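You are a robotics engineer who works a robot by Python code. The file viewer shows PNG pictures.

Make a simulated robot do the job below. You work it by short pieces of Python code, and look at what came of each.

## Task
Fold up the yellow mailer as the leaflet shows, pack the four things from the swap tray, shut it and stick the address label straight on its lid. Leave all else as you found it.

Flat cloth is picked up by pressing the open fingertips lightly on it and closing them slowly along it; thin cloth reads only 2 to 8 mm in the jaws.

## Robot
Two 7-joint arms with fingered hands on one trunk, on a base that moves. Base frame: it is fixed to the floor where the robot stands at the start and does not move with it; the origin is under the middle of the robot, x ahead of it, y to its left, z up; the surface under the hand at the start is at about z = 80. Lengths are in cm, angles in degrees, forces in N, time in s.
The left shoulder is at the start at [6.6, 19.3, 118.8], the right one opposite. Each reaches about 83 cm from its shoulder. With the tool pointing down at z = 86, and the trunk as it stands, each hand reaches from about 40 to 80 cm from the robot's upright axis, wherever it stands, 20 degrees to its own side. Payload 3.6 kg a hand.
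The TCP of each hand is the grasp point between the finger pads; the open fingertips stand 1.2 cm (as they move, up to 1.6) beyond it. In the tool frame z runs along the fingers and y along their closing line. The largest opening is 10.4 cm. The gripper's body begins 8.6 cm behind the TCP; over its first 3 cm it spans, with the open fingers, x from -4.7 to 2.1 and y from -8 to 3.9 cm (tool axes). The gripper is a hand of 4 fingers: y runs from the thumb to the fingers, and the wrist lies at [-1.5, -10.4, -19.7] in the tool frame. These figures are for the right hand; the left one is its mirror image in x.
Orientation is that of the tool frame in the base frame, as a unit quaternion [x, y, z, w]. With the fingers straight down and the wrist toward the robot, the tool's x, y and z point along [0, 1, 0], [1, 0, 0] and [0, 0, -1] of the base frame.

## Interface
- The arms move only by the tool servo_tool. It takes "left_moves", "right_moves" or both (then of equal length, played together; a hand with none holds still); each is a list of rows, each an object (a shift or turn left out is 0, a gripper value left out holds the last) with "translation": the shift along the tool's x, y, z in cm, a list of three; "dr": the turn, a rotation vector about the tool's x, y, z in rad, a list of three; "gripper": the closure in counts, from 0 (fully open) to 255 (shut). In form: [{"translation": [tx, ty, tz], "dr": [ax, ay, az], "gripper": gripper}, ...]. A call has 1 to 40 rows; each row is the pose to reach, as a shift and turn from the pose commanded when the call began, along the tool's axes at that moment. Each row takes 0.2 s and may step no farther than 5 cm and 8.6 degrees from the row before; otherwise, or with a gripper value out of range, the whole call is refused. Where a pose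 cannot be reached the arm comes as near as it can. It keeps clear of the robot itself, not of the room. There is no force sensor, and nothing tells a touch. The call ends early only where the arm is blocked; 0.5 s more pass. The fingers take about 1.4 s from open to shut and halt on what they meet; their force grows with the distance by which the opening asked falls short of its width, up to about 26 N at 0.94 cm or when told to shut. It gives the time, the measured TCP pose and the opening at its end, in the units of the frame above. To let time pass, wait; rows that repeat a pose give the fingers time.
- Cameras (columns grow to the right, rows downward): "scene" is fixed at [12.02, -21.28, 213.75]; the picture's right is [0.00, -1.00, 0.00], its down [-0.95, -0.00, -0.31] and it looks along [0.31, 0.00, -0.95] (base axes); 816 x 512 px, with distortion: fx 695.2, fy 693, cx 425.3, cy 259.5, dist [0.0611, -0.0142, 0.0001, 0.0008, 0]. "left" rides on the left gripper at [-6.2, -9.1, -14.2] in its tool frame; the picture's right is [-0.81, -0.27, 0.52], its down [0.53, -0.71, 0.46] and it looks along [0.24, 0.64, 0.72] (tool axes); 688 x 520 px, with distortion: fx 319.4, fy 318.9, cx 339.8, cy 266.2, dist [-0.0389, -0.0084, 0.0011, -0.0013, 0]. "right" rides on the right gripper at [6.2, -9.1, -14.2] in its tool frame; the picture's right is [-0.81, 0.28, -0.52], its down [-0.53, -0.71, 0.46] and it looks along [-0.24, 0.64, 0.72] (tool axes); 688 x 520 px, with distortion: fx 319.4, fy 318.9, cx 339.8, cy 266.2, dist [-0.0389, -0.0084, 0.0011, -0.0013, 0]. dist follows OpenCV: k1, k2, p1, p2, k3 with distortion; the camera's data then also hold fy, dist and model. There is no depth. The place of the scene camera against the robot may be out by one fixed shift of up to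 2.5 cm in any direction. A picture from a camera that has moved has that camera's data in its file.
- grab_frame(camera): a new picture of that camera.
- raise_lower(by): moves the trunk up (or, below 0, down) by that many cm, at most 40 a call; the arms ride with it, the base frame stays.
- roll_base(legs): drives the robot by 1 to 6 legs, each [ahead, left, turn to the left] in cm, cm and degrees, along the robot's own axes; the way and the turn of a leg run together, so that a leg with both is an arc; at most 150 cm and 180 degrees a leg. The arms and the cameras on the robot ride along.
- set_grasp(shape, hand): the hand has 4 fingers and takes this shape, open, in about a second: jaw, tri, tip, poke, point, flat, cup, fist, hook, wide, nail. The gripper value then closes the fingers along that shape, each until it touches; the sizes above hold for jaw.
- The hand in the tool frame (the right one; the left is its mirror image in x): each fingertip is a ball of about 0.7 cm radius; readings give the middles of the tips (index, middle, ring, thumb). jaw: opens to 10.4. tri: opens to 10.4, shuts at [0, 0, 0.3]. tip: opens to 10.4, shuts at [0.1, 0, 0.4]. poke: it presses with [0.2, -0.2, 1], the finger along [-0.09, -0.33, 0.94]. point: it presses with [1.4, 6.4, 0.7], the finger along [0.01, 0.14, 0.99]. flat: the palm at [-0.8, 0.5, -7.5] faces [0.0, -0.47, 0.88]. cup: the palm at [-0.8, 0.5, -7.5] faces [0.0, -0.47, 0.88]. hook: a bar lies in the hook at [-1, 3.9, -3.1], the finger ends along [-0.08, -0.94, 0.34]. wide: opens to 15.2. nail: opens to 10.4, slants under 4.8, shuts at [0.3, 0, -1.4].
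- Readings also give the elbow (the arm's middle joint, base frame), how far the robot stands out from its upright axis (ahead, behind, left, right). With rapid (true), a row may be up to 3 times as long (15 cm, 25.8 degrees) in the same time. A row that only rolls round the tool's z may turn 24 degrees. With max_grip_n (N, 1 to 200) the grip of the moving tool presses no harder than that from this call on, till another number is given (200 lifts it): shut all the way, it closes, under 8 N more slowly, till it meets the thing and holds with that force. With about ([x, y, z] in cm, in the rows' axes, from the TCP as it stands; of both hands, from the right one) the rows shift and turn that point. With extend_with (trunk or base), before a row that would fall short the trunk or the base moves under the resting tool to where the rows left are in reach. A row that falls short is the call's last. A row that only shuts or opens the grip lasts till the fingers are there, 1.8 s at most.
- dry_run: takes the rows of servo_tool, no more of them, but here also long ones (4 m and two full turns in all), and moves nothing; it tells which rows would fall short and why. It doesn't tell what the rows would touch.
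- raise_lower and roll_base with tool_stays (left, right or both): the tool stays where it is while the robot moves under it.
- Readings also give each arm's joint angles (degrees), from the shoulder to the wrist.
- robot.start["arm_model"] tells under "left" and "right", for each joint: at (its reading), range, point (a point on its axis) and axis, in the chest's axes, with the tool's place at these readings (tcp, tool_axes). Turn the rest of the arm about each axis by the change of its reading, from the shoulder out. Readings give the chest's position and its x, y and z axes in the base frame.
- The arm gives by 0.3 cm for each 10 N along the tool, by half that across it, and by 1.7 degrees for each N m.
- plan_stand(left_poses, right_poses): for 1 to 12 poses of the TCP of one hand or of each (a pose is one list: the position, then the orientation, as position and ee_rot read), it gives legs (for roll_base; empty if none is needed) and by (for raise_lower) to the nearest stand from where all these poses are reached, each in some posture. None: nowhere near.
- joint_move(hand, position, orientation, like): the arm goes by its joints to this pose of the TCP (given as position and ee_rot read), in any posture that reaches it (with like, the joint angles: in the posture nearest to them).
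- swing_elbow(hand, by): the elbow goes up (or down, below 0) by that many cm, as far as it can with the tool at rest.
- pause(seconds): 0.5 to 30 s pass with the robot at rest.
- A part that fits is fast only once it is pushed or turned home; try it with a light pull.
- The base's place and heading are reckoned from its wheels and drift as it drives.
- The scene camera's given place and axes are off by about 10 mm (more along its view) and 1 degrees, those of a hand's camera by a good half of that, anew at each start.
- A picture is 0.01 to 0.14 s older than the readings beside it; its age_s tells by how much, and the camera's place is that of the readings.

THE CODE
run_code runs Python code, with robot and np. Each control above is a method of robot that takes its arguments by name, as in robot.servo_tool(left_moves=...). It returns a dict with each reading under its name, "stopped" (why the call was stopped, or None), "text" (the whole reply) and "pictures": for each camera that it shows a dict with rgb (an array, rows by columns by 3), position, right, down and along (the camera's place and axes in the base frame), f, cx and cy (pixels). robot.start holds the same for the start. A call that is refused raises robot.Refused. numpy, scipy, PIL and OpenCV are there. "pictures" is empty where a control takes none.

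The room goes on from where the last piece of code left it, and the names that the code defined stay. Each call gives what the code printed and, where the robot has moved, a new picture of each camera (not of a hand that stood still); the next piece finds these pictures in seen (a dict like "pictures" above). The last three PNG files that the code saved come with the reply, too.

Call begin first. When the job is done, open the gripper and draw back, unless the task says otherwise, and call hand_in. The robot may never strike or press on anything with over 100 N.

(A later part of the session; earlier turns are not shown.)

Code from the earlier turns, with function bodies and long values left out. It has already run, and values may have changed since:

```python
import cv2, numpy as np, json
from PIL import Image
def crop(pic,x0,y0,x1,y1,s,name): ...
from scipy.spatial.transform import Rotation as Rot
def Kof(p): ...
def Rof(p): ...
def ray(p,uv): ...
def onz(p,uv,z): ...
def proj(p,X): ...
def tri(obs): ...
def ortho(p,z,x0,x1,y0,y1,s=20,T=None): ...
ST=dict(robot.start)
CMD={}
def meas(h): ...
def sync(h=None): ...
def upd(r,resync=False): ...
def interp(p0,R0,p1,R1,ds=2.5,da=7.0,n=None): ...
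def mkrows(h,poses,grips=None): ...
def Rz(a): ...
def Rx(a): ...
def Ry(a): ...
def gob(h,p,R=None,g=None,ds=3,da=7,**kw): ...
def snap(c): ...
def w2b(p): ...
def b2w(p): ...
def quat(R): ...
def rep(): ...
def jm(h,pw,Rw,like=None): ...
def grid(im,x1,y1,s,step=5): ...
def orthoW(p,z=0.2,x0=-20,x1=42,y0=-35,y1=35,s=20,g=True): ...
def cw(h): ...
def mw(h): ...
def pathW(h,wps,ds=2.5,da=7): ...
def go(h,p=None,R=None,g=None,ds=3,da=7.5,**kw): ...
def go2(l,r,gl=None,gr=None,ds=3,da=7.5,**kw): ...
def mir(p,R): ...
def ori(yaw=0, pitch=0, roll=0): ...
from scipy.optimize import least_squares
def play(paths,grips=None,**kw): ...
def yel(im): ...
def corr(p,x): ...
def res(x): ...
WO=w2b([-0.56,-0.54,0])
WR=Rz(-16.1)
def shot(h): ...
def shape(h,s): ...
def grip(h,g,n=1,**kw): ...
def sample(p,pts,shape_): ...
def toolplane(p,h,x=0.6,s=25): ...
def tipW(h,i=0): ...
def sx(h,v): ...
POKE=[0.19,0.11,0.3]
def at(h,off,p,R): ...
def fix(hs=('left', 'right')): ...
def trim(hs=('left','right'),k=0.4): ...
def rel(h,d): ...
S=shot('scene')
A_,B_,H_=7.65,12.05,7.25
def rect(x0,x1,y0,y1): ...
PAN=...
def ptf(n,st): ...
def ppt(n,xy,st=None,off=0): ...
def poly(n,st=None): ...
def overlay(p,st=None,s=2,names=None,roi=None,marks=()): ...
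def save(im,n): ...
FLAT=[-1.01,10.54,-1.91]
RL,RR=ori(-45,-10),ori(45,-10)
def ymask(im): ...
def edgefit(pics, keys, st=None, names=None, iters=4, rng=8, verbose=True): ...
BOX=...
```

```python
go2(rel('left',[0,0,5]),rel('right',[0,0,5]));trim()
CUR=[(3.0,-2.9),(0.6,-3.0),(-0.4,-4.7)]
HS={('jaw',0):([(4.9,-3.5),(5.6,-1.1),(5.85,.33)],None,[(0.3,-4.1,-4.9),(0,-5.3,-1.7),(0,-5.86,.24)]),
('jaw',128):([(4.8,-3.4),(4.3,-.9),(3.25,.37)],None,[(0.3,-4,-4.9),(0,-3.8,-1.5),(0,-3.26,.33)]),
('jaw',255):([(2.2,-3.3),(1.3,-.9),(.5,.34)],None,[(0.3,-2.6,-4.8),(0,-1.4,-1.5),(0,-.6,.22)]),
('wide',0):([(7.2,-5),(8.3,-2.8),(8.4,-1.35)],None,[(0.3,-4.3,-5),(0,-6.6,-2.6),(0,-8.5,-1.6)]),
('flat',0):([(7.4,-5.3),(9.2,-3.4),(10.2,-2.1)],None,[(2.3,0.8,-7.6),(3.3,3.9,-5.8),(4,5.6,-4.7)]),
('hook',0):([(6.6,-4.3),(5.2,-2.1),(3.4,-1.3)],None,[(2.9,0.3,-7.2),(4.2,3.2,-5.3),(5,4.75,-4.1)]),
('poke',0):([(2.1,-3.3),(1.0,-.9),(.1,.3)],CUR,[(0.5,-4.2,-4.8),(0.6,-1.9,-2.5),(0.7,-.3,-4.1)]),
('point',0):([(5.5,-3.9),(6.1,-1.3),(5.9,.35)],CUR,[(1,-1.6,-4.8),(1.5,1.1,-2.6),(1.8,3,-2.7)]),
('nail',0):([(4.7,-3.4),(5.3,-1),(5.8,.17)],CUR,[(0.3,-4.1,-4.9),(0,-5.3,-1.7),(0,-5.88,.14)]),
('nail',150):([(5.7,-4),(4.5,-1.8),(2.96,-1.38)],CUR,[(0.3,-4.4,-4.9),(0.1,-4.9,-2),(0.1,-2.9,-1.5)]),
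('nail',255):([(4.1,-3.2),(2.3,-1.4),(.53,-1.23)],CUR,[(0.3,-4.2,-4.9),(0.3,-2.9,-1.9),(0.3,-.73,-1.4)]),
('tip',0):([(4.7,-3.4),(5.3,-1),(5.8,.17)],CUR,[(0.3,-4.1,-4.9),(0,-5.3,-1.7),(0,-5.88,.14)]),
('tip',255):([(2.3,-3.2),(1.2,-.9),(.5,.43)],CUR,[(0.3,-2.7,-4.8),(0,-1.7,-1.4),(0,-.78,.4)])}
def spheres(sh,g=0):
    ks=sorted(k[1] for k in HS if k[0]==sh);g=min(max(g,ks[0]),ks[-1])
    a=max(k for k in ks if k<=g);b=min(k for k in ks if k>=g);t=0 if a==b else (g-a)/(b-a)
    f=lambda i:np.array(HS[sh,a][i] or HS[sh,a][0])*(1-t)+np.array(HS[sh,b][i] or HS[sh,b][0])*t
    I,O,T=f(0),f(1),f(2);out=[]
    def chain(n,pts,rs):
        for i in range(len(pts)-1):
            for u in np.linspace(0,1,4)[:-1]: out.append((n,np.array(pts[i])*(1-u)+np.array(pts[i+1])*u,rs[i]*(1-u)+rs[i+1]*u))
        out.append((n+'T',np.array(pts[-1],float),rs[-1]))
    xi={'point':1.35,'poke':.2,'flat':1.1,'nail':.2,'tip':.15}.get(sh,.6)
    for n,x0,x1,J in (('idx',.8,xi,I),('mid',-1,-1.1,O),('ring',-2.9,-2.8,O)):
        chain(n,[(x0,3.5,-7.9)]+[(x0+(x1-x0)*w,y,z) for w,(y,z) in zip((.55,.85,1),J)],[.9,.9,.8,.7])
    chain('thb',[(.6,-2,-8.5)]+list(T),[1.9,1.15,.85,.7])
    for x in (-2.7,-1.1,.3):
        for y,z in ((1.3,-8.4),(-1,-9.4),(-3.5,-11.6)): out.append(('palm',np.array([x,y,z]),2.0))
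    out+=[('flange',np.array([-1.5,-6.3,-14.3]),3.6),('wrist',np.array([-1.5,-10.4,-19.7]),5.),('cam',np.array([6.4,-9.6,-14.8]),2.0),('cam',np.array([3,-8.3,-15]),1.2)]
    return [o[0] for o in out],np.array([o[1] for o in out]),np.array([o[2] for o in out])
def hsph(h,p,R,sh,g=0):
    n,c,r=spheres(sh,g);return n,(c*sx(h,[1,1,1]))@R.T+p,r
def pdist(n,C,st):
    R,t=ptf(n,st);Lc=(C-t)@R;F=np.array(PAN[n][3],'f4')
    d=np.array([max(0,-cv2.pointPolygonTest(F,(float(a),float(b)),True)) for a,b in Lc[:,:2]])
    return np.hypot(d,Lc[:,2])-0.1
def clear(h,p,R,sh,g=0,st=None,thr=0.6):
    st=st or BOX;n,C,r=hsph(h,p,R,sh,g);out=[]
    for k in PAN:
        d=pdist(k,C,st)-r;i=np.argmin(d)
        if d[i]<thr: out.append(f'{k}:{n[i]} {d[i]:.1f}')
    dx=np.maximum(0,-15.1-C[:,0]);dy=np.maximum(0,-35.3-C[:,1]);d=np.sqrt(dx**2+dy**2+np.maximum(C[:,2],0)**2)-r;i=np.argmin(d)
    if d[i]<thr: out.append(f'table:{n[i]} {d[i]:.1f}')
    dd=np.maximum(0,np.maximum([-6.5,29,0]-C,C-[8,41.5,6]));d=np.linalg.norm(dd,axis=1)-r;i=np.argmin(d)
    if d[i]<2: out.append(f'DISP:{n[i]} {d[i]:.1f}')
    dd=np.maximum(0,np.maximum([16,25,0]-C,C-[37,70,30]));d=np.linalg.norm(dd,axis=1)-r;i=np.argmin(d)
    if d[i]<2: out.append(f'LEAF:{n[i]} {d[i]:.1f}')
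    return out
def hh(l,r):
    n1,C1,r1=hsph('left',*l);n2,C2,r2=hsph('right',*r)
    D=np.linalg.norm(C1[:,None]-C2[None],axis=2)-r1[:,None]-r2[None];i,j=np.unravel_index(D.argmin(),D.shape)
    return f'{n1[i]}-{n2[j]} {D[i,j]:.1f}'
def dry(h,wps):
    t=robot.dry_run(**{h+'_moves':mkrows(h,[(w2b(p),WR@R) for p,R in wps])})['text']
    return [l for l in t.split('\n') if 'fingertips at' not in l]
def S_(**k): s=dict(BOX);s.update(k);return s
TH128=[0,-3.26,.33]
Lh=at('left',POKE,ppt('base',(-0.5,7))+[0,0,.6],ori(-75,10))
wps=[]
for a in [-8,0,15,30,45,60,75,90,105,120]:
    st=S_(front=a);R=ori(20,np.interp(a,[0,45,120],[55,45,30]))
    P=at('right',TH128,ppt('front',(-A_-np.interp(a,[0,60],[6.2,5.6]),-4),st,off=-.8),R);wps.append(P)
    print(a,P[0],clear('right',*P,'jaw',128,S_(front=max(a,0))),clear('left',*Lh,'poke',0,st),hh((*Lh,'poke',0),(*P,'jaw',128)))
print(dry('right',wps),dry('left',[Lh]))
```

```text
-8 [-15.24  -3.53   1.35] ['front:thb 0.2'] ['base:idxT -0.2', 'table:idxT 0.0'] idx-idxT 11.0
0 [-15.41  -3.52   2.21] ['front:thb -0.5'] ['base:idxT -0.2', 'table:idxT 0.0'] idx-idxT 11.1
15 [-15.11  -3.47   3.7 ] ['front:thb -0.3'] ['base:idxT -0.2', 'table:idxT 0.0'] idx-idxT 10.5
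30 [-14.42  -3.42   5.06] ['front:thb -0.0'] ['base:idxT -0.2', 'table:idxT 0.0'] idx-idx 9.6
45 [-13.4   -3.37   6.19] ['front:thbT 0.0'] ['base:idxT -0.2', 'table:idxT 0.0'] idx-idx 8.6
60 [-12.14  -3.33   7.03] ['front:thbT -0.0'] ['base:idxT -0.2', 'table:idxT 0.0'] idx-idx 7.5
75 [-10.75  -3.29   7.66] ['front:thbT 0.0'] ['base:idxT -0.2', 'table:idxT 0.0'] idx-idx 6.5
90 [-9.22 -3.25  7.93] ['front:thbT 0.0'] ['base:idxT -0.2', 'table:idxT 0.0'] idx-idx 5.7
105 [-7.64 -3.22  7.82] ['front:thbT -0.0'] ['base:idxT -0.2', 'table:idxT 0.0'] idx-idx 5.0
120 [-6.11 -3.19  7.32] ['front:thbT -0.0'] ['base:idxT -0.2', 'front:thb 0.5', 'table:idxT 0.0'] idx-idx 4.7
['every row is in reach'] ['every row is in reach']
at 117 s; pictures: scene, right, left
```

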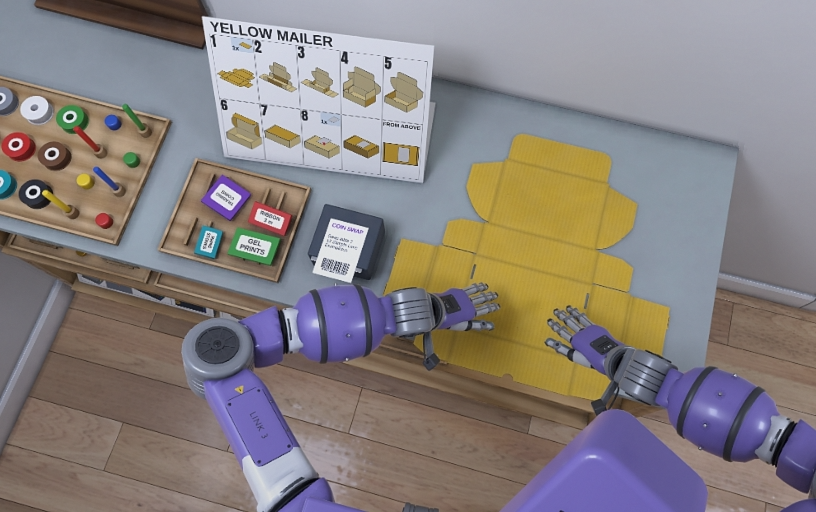

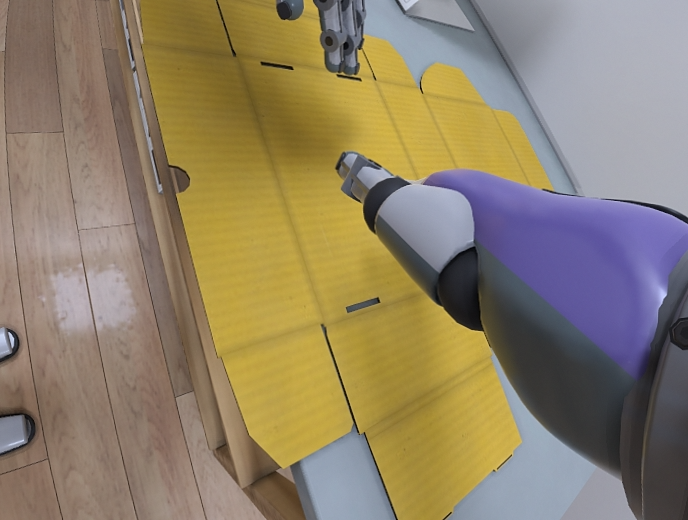

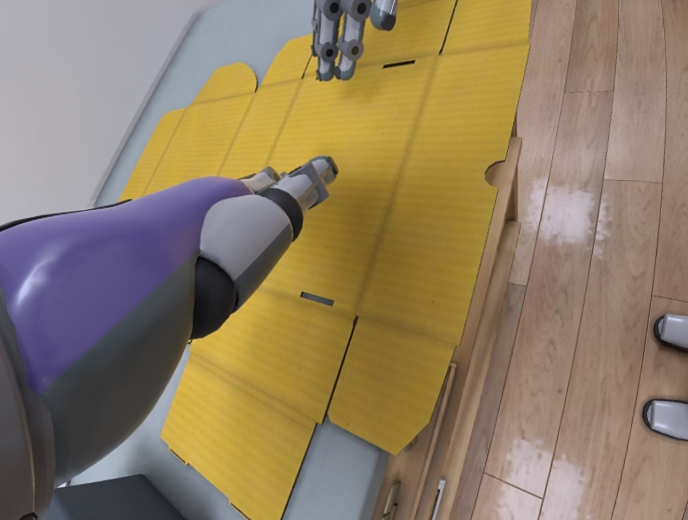

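```python
shape('left','poke');shape('right','jaw')
up=lambda P,d:(P[0]+np.array(d,float),P[1])
go2(up(Lh,[0,0,5]),up(wps[0],[-4,0,7]),gr=128);trim()
go2(up(Lh,[0,0,1.2]),up(wps[0],[-3.5,0,0]));trim();rep()
go2(Lh,wps[0],ds=1);rep()
play({'right':pathW('right',wps[1:5],ds=0.8,da=4)});rep()
pl,pr,ps=shot('left'),shot('right'),shot('scene')
BOX['front']=45
save(overlay(pl),'a');save(overlay(ps,s=3,roi=(340,90,740,420)),'b')
```

```text
left pW [-3.25  7.03  2.15] err [ 0.08 -0.03 -0.05] ang 0.1 w 0.0 q [ 91.  40. -87.  79. 114. -40. -59.] elbW [-28.  36.  29.]
right pW [-18.95  -3.8    1.43] err [-0.13 -0.16  0.05] ang 0.2 w 5.16 q [  58.   40. -108.  113.  -75.  -80.  113.] elbW [-37. -38.  17.]
left pW [-3.4   6.94  1.26] err [-0.01 -0.15  0.23] ang 0.3 w 0.0 q [ 89.  39. -86.  77. 114. -40. -61.] elbW [-28.  36.  28.]
right pW [-15.33  -3.56   1.53] err [-0.09 -0.04  0.18] ang 0.3 w 5.16 q [  62.   39. -107.  110.  -71.  -76.  115.] elbW [-35. -38.  18.]
left pW [-3.19  6.91  1.57] err [ 0.19 -0.17  0.54] ang 0.5 w 0.0 q [ 89.  39. -86.  78. 114. -40. -61.] elbW [-28.  36.  28.]
right pW [-13.44  -3.3    6.03] err [-0.04  0.07 -0.16] ang 0.3 w 5.36 q [  70.   44. -103.  124.  -50.  -71.  102.] elbW [-34. -39.  21.]
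at 126 s; pictures: scene, right, left, a.png, b.png
```

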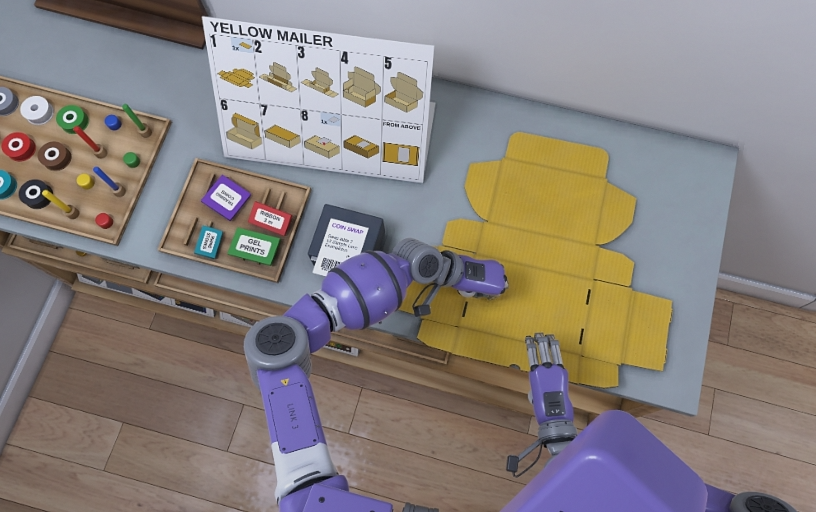

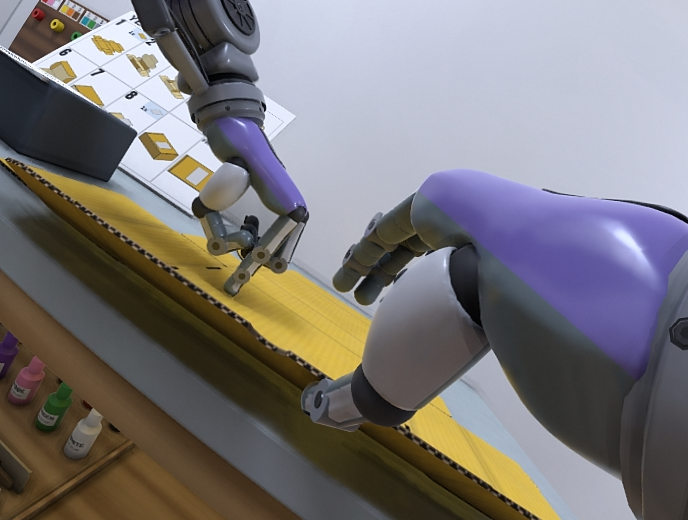

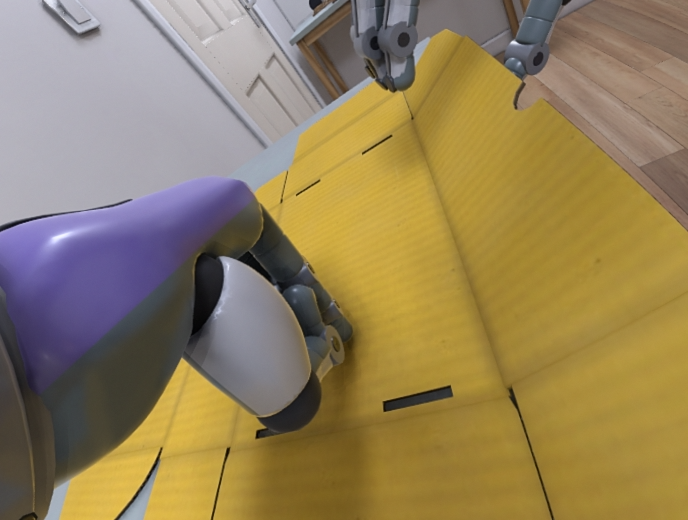

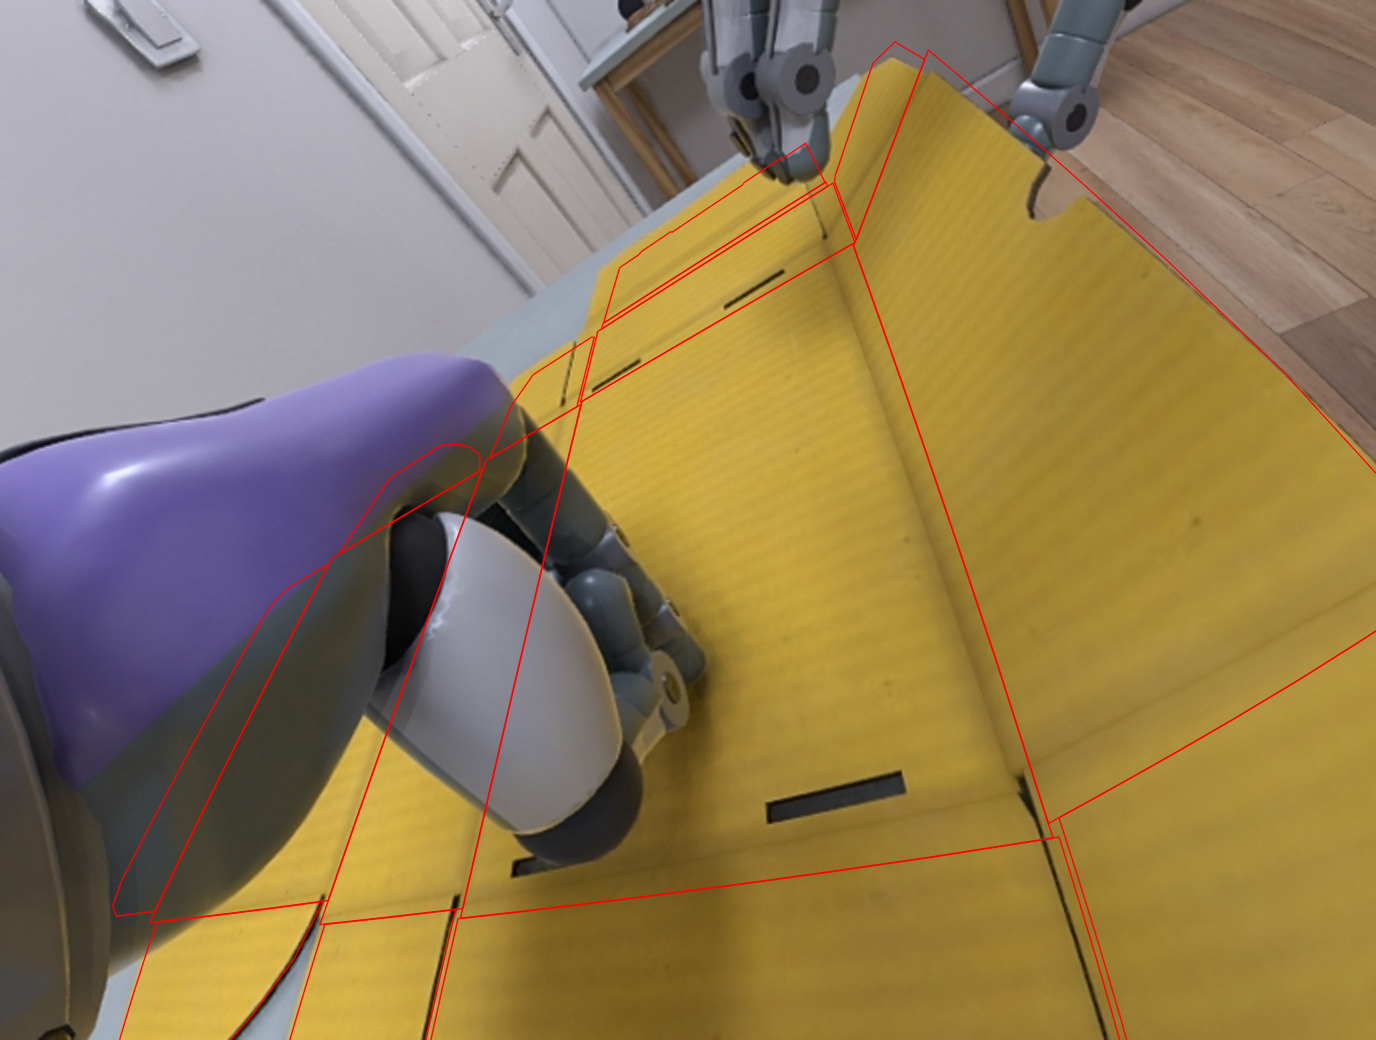

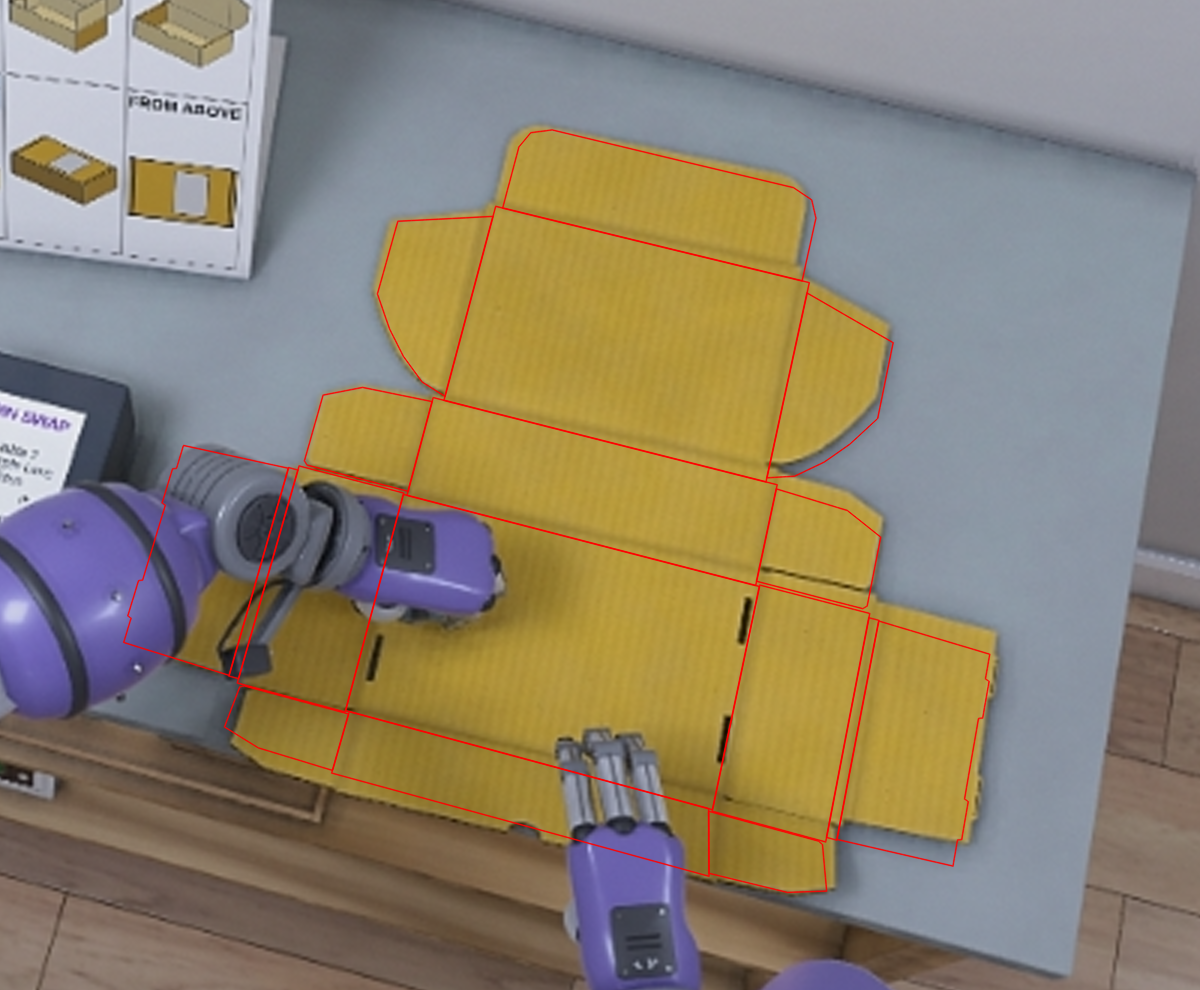

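```python
BOX=edgefit([pl,ps],['x','y','yaw','front','z','pitch','roll'],st=S_(front=35,yaw=2),rng=10)
play({'right':pathW('right',[wps[2],wps[1],wps[0],up(wps[0],[-2,0,0])],ds=1,da=4)});rep()
pl,pr,ps=shot('left'),shot('right'),shot('scene')
BOX=edgefit([pl,ps],['x','y','yaw','front'],st=S_(front=10,z=0,pitch=0,roll=0),rng=12)
save(overlay(pl),'a');save(overlay(ps,s=3,roi=(340,90,740,420)),'b')
```

```text
{'x': -2.35, 'y': -0.37, 'yaw': 1.39, 'front': 30.95, 'z': 0.21, 'pitch': 0.83, 'roll': -0.92} n 325 med 0.42
left pW [-3.16  6.93  1.2 ] err [ 0.23 -0.15  0.17] ang 0.4 w 0.0 q [ 89.  39. -86.  77. 114. -40. -61.] elbW [-28.  36.  28.]
right pW [-17.15  -3.43   1.49] err [0.09 0.09 0.14] ang 0.3 w 5.17 q [  60.   40. -107.  112.  -73.  -77.  114.] elbW [-36. -38.  18.]
{'x': -2.59, 'y': -0.3, 'yaw': 1.14, 'front': 2.06} n 320 med 0.45
at 128 s; pictures: scene, right, a.png, b.png
```

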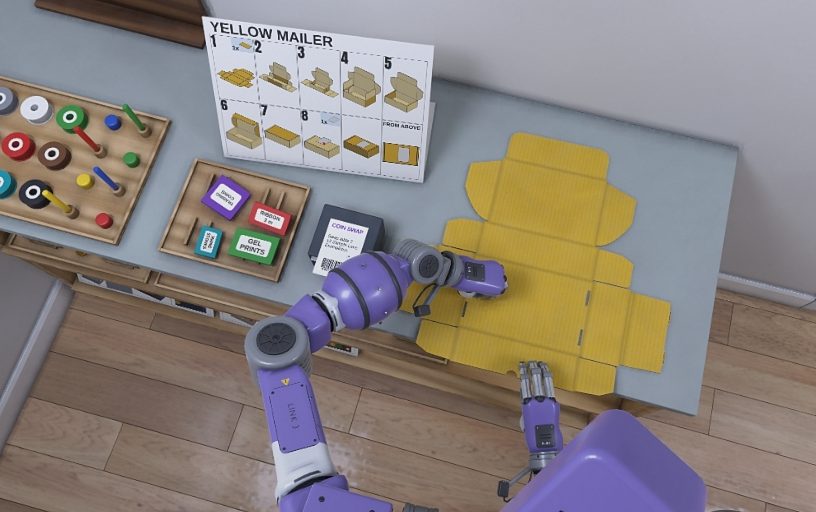

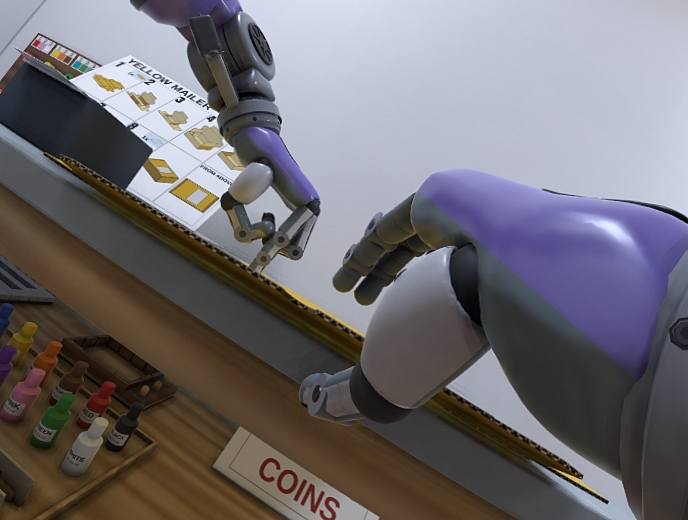

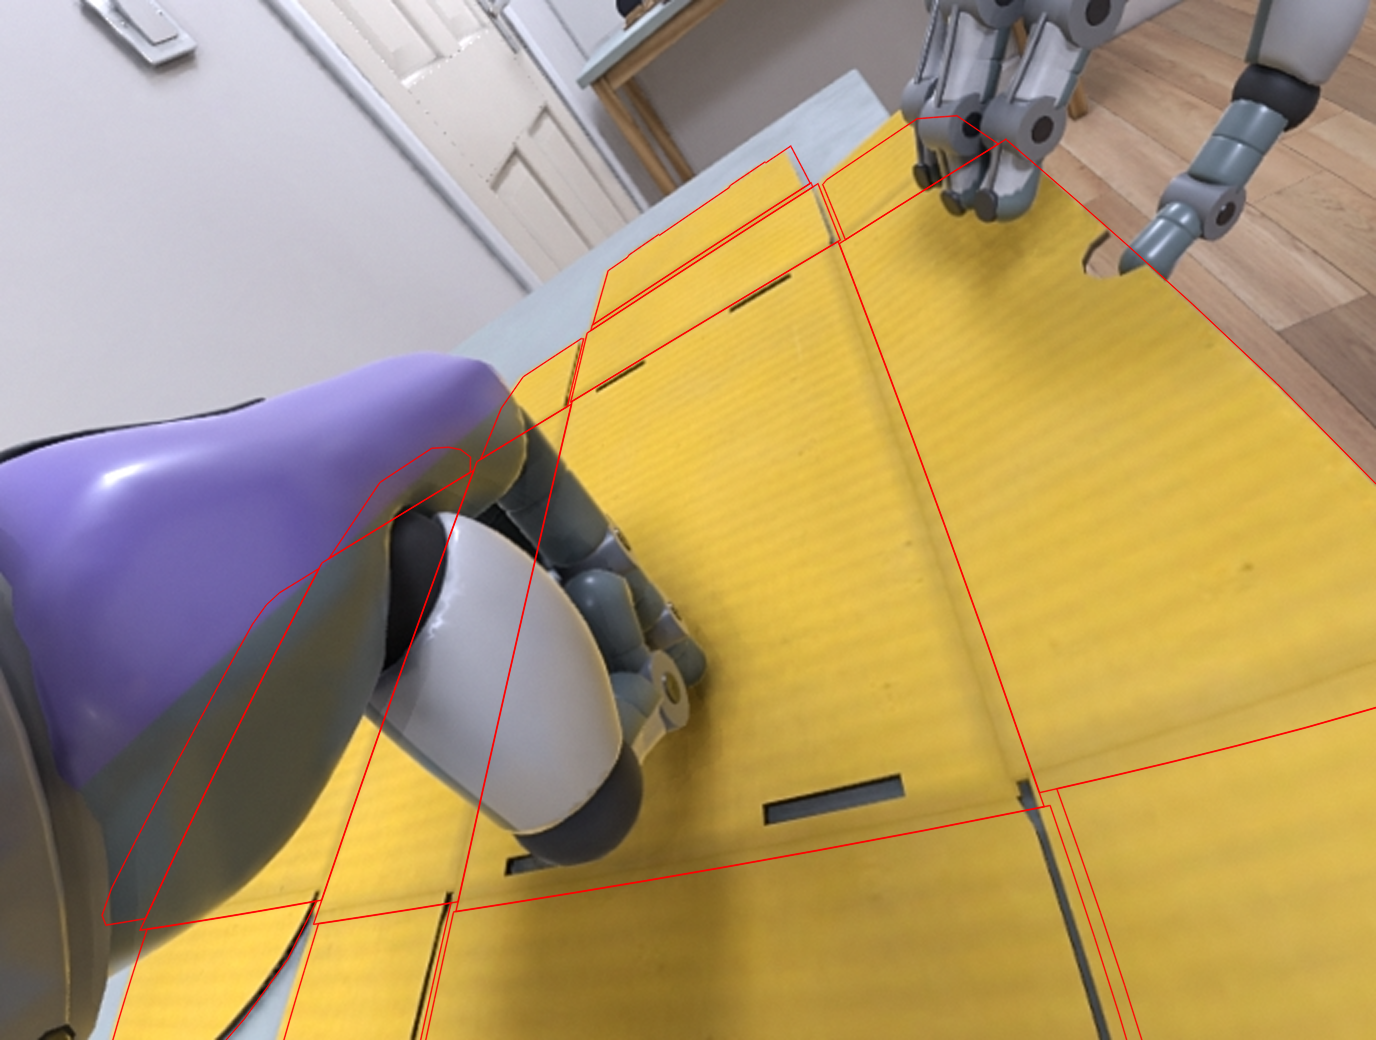

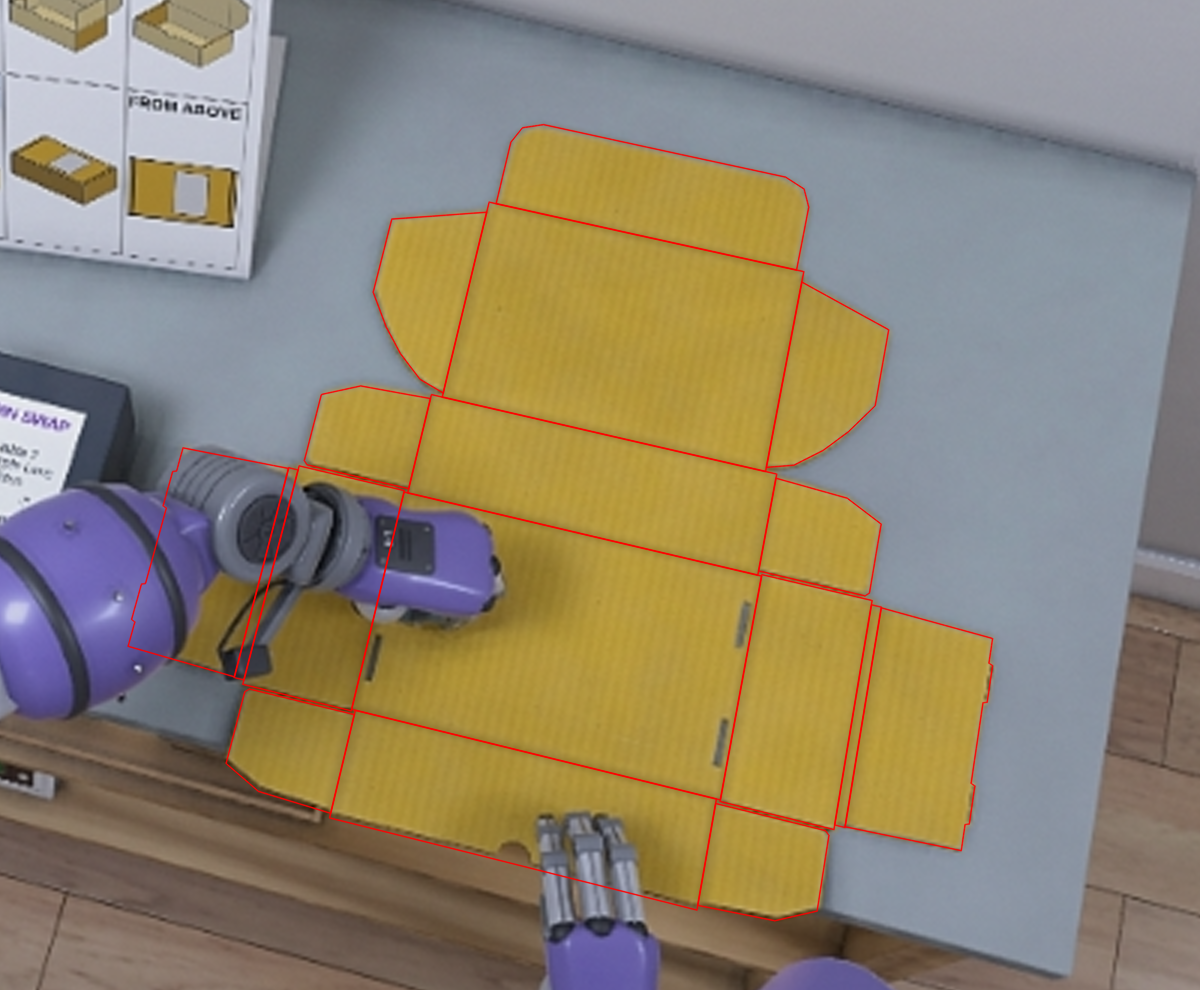

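```python
go('left',*up(cw('left'),[0,0,2]));trim()
Lh=at('left',POKE,ppt('base',(-4.6,2.5))+[0,0,.5],Ry(12)@ori(-70,22))
def fw(a,y=-3.5):
    st=S_(front=a);R=ori(20,np.interp(a,[0,45,120],[55,45,30]))
    return at('right',TH128,ppt('front',(-A_-np.interp(a,[0,60],[6.3,6.0]),y),st,off=-.95),R)
for a in [-8,0,30,60,90,100]:
    P=fw(a);print(a,clear('right',*P,'jaw',128,S_(front=max(a,0))),clear('left',*Lh,'poke',0,S_(front=a)),hh((*Lh,'poke',0),(*P,'jaw',128)))
print(dry('left',[up(Lh,[0,0,2]),Lh]))
go('left',*up(Lh,[0,0,1.5]));trim()
go2(Lh,fw(-8),ds=1);rep()
play({'right':pathW('right',[fw(a) for a in range(0,91,10)],ds=0.8,da=4)});rep()
pl,pr,ps=shot('left'),shot('right'),shot('scene')
BOX=edgefit([pl,ps],['x','y','yaw','front'],st=S_(front=85),rng=10)
save(overlay(pl),'a');save(overlay(ps,s=3,roi=(340,90,740,420)),'b')
```

```text
-8 ['front:thb 0.4', 'table:thbT 0.5'] ['base:idxT -0.3', 'table:idxT -0.1'] idx-idxT 5.8
0 ['front:thb -0.3'] ['base:idxT -0.3', 'table:idxT -0.1'] idx-idxT 6.0
30 ['front:thb 0.1'] ['base:idxT -0.3', 'table:idxT -0.1'] idx-idxT 5.3
60 ['front:thbT 0.1'] ['base:idxT -0.3', 'table:idxT -0.1'] idx-idxT 3.6
90 ['front:thbT 0.2'] ['base:idxT -0.3', 'front:thb 0.3', 'table:idxT -0.1'] idx-idxT 1.9
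100 ['front:thbT 0.2'] ['base:idxT -0.3', 'front:thb -0.8', 'table:idxT -0.1'] idx-idxT 1.9
['every row is in reach']
left pW [-7.11  2.46  1.28] err [-0.02  0.09  0.42] ang 0.3 w 0.0 q [ 83.  39. -84.  82. 121. -34. -56.] elbW [-30.  36.  26.]
right pW [-14.87  -3.55   1.06] err [-0.1  -0.02 -0.13] ang 0.3 w 5.17 q [  62.   39. -107.  108.  -71.  -75.  116.] elbW [-35. -38.  18.]
left pW [-6.8   2.37  1.16] err [ 0.28 -0.    0.3 ] ang 0.4 w 0.0 q [ 83.  39. -84.  82. 120. -34. -56.] elbW [-29.  36.  26.]
right pW [-8.87 -3.17  8.16] err [-0.05 -0.03 -0.17] ang 0.1 w 5.07 q [ 80.  43. -98. 125. -26. -67.  94.] elbW [-30. -39.  25.]
{'x': -1.57, 'y': 0.1, 'yaw': 4.48, 'front': 75.22} n 490 med 0.56
at 135 s; pictures: scene, right, left, a.png, b.png
```

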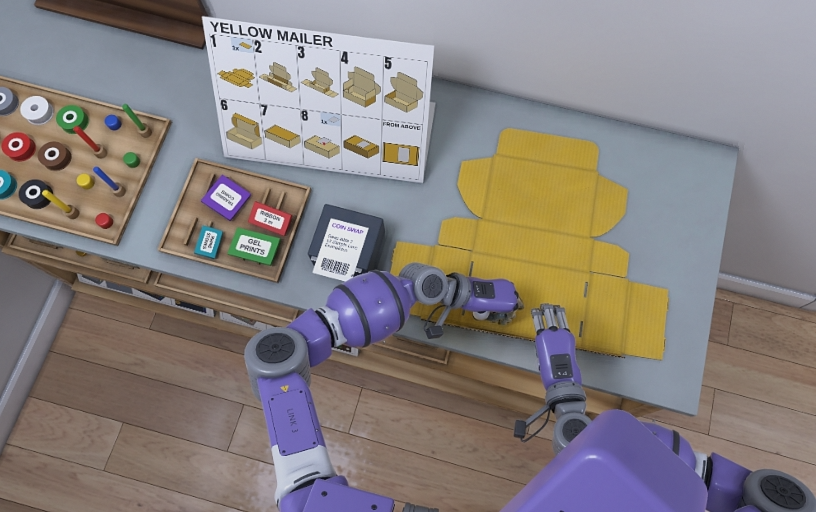

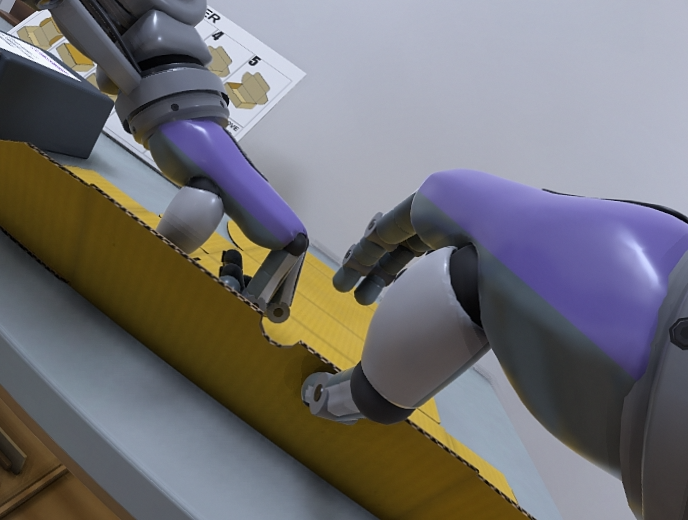

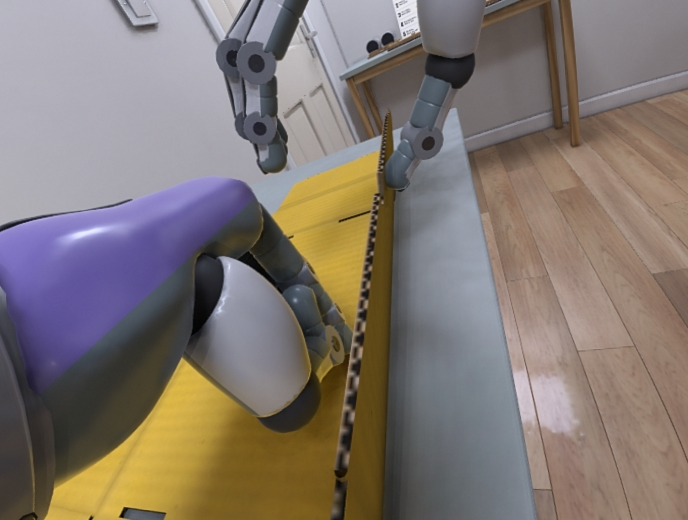

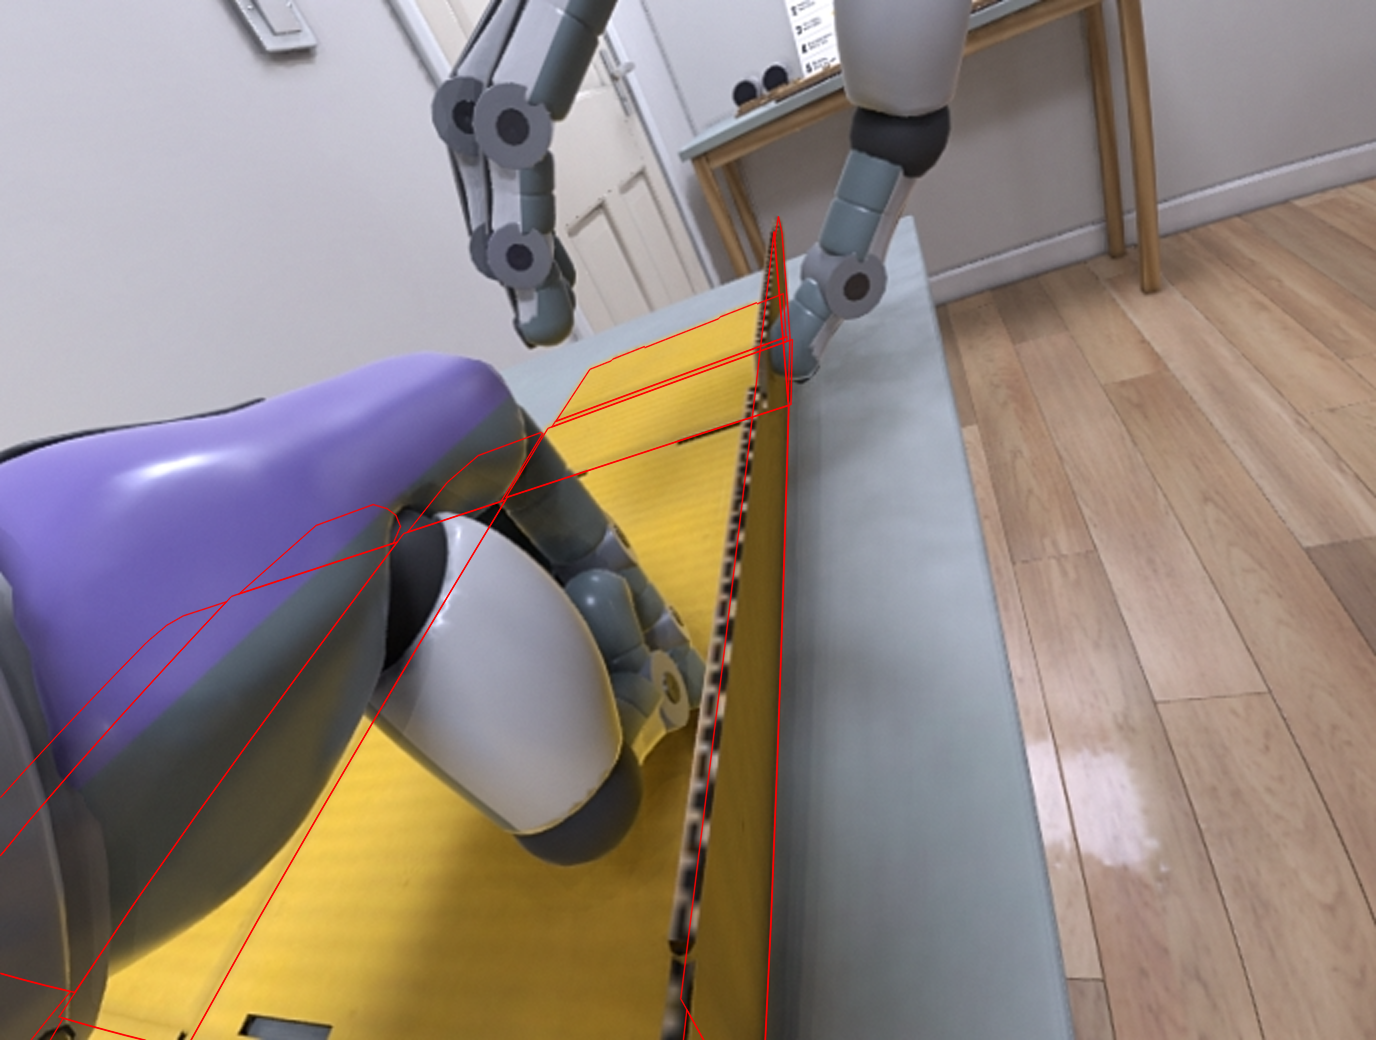

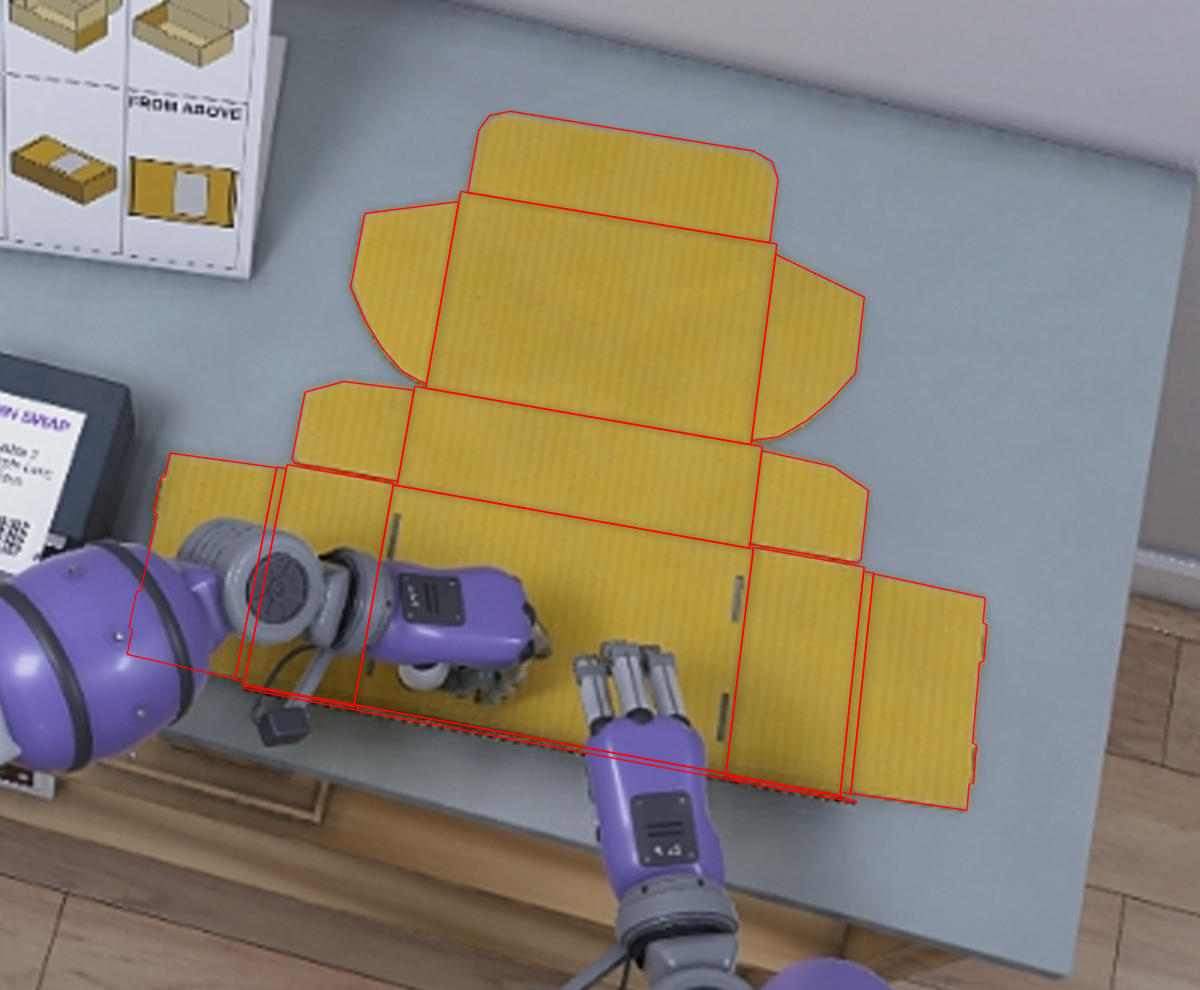

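```python
play({'right':pathW('right',[fw(70),fw(45),up(fw(30),[-2,0,0])],ds=1,da=4)})
def look(keys,st=None,cams=('left','right','scene'),show=('left','scene'),rng=10,roi=(340,90,740,420)):
    global BOX,PICS
    PICS={c:shot(c) for c in cams}
    BOX=edgefit(list(PICS.values()),keys,st=st,rng=rng)
    for n,c in zip('abc',show): save(overlay(PICS[c],s=3,roi=roi) if c=='scene' else overlay(PICS[c]),n)
look(['x','y','yaw','front'],S_(front=50),rng=14,show=('left',))
robot.pause(seconds=5)
look(['x','y','yaw','front'],show=('left',))
```

```text
{'x': -1.58, 'y': 0.12, 'yaw': 4.48, 'front': 44.73} n 555 med 0.82
{'x': -1.59, 'y': 0.15, 'yaw': 4.39, 'front': 44.91} n 528 med 0.76
at 143 s; pictures: scene, right, a.png
```

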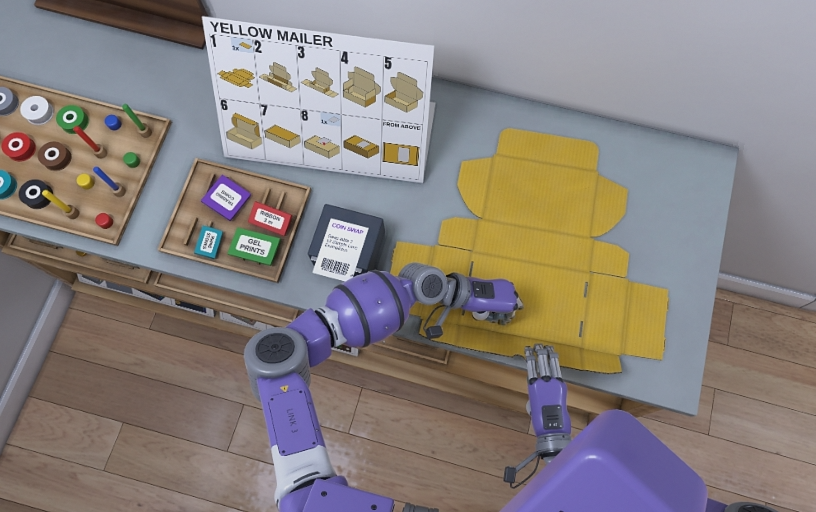

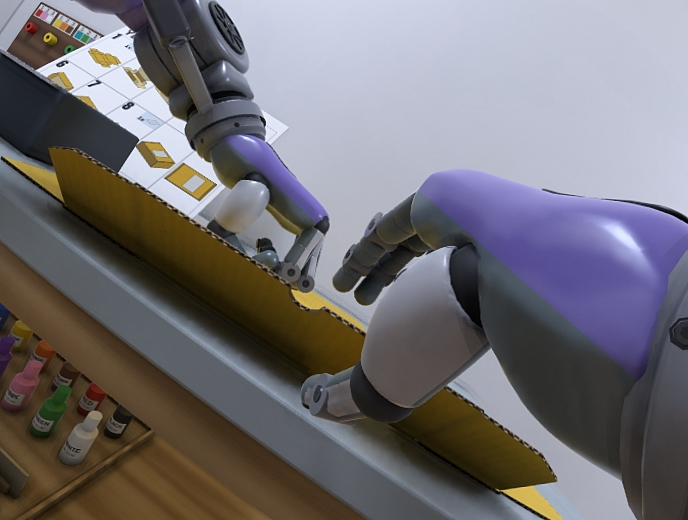

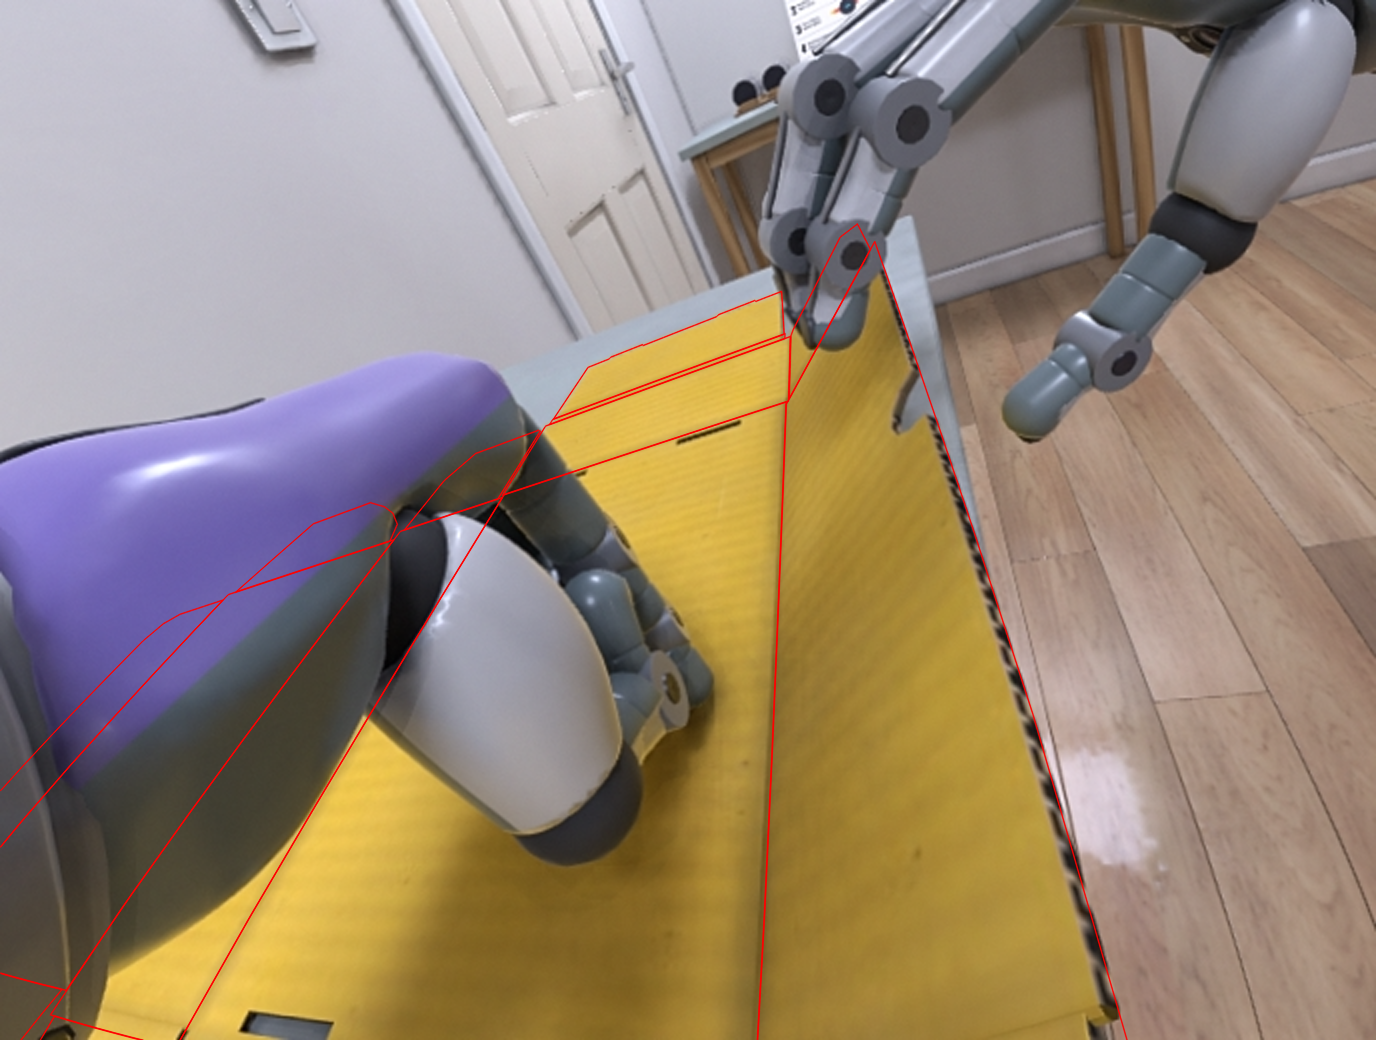

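```python
go2(up(cw('left'),[0,3,10]),up(cw('right'),[-2,0,10]));trim()
shape('left','jaw')
go2(([-8,18,16],ori(-45,10)),([-12,-22,14],ori(75,-10)));rep()
p=shot('right')
print(ST['stands out'],b2w(ST['chest position']),b2w([*ST['robot x, y, heading'][:2],0]))
save(orthoW(p,z=-77,x0=-90,x1=10,y0=-50,y1=50,s=10),'a')
print(robot.plan_stand(right_poses=[[*map(float,w2b([12,-16,5])),*quat(WR@ori(90,30))]],left_poses=[[*map(float,w2b([-2,8,2])),*quat(WR@ori(-80,0))]])['text'])
```

```text
TEXT: ['right hand out of reach, approached as far as the arm can: row 1 (row 1: joint 4 at its end (1 is at the shoulder); short by 0.6 cm and 3.0 degrees)']
left pW [-7.05  6.6  11.43] err [0. 0. 0.] ang 0.0 w 10.31 q [ 95.  51. -85.  96. 117. -38. -41.] elbW [-31.  41.  32.]
right pW [-16.82  -4.57  14.9 ] err [0. 0. 0.] ang 0.0 w 5.16 q [  74.   51. -100.  144.  -42.  -74.   89.] elbW [-34. -43.  25.]
[56.7, 26.0, 48.5, 48.4] [-52.76  -1.42  40.6 ] [-57.12  -1.42 -79.97]
legs: [[15.0, 0.0, 0.0]]
by: -20.0
at 146 s; pictures: scene, right, left, a.png
```

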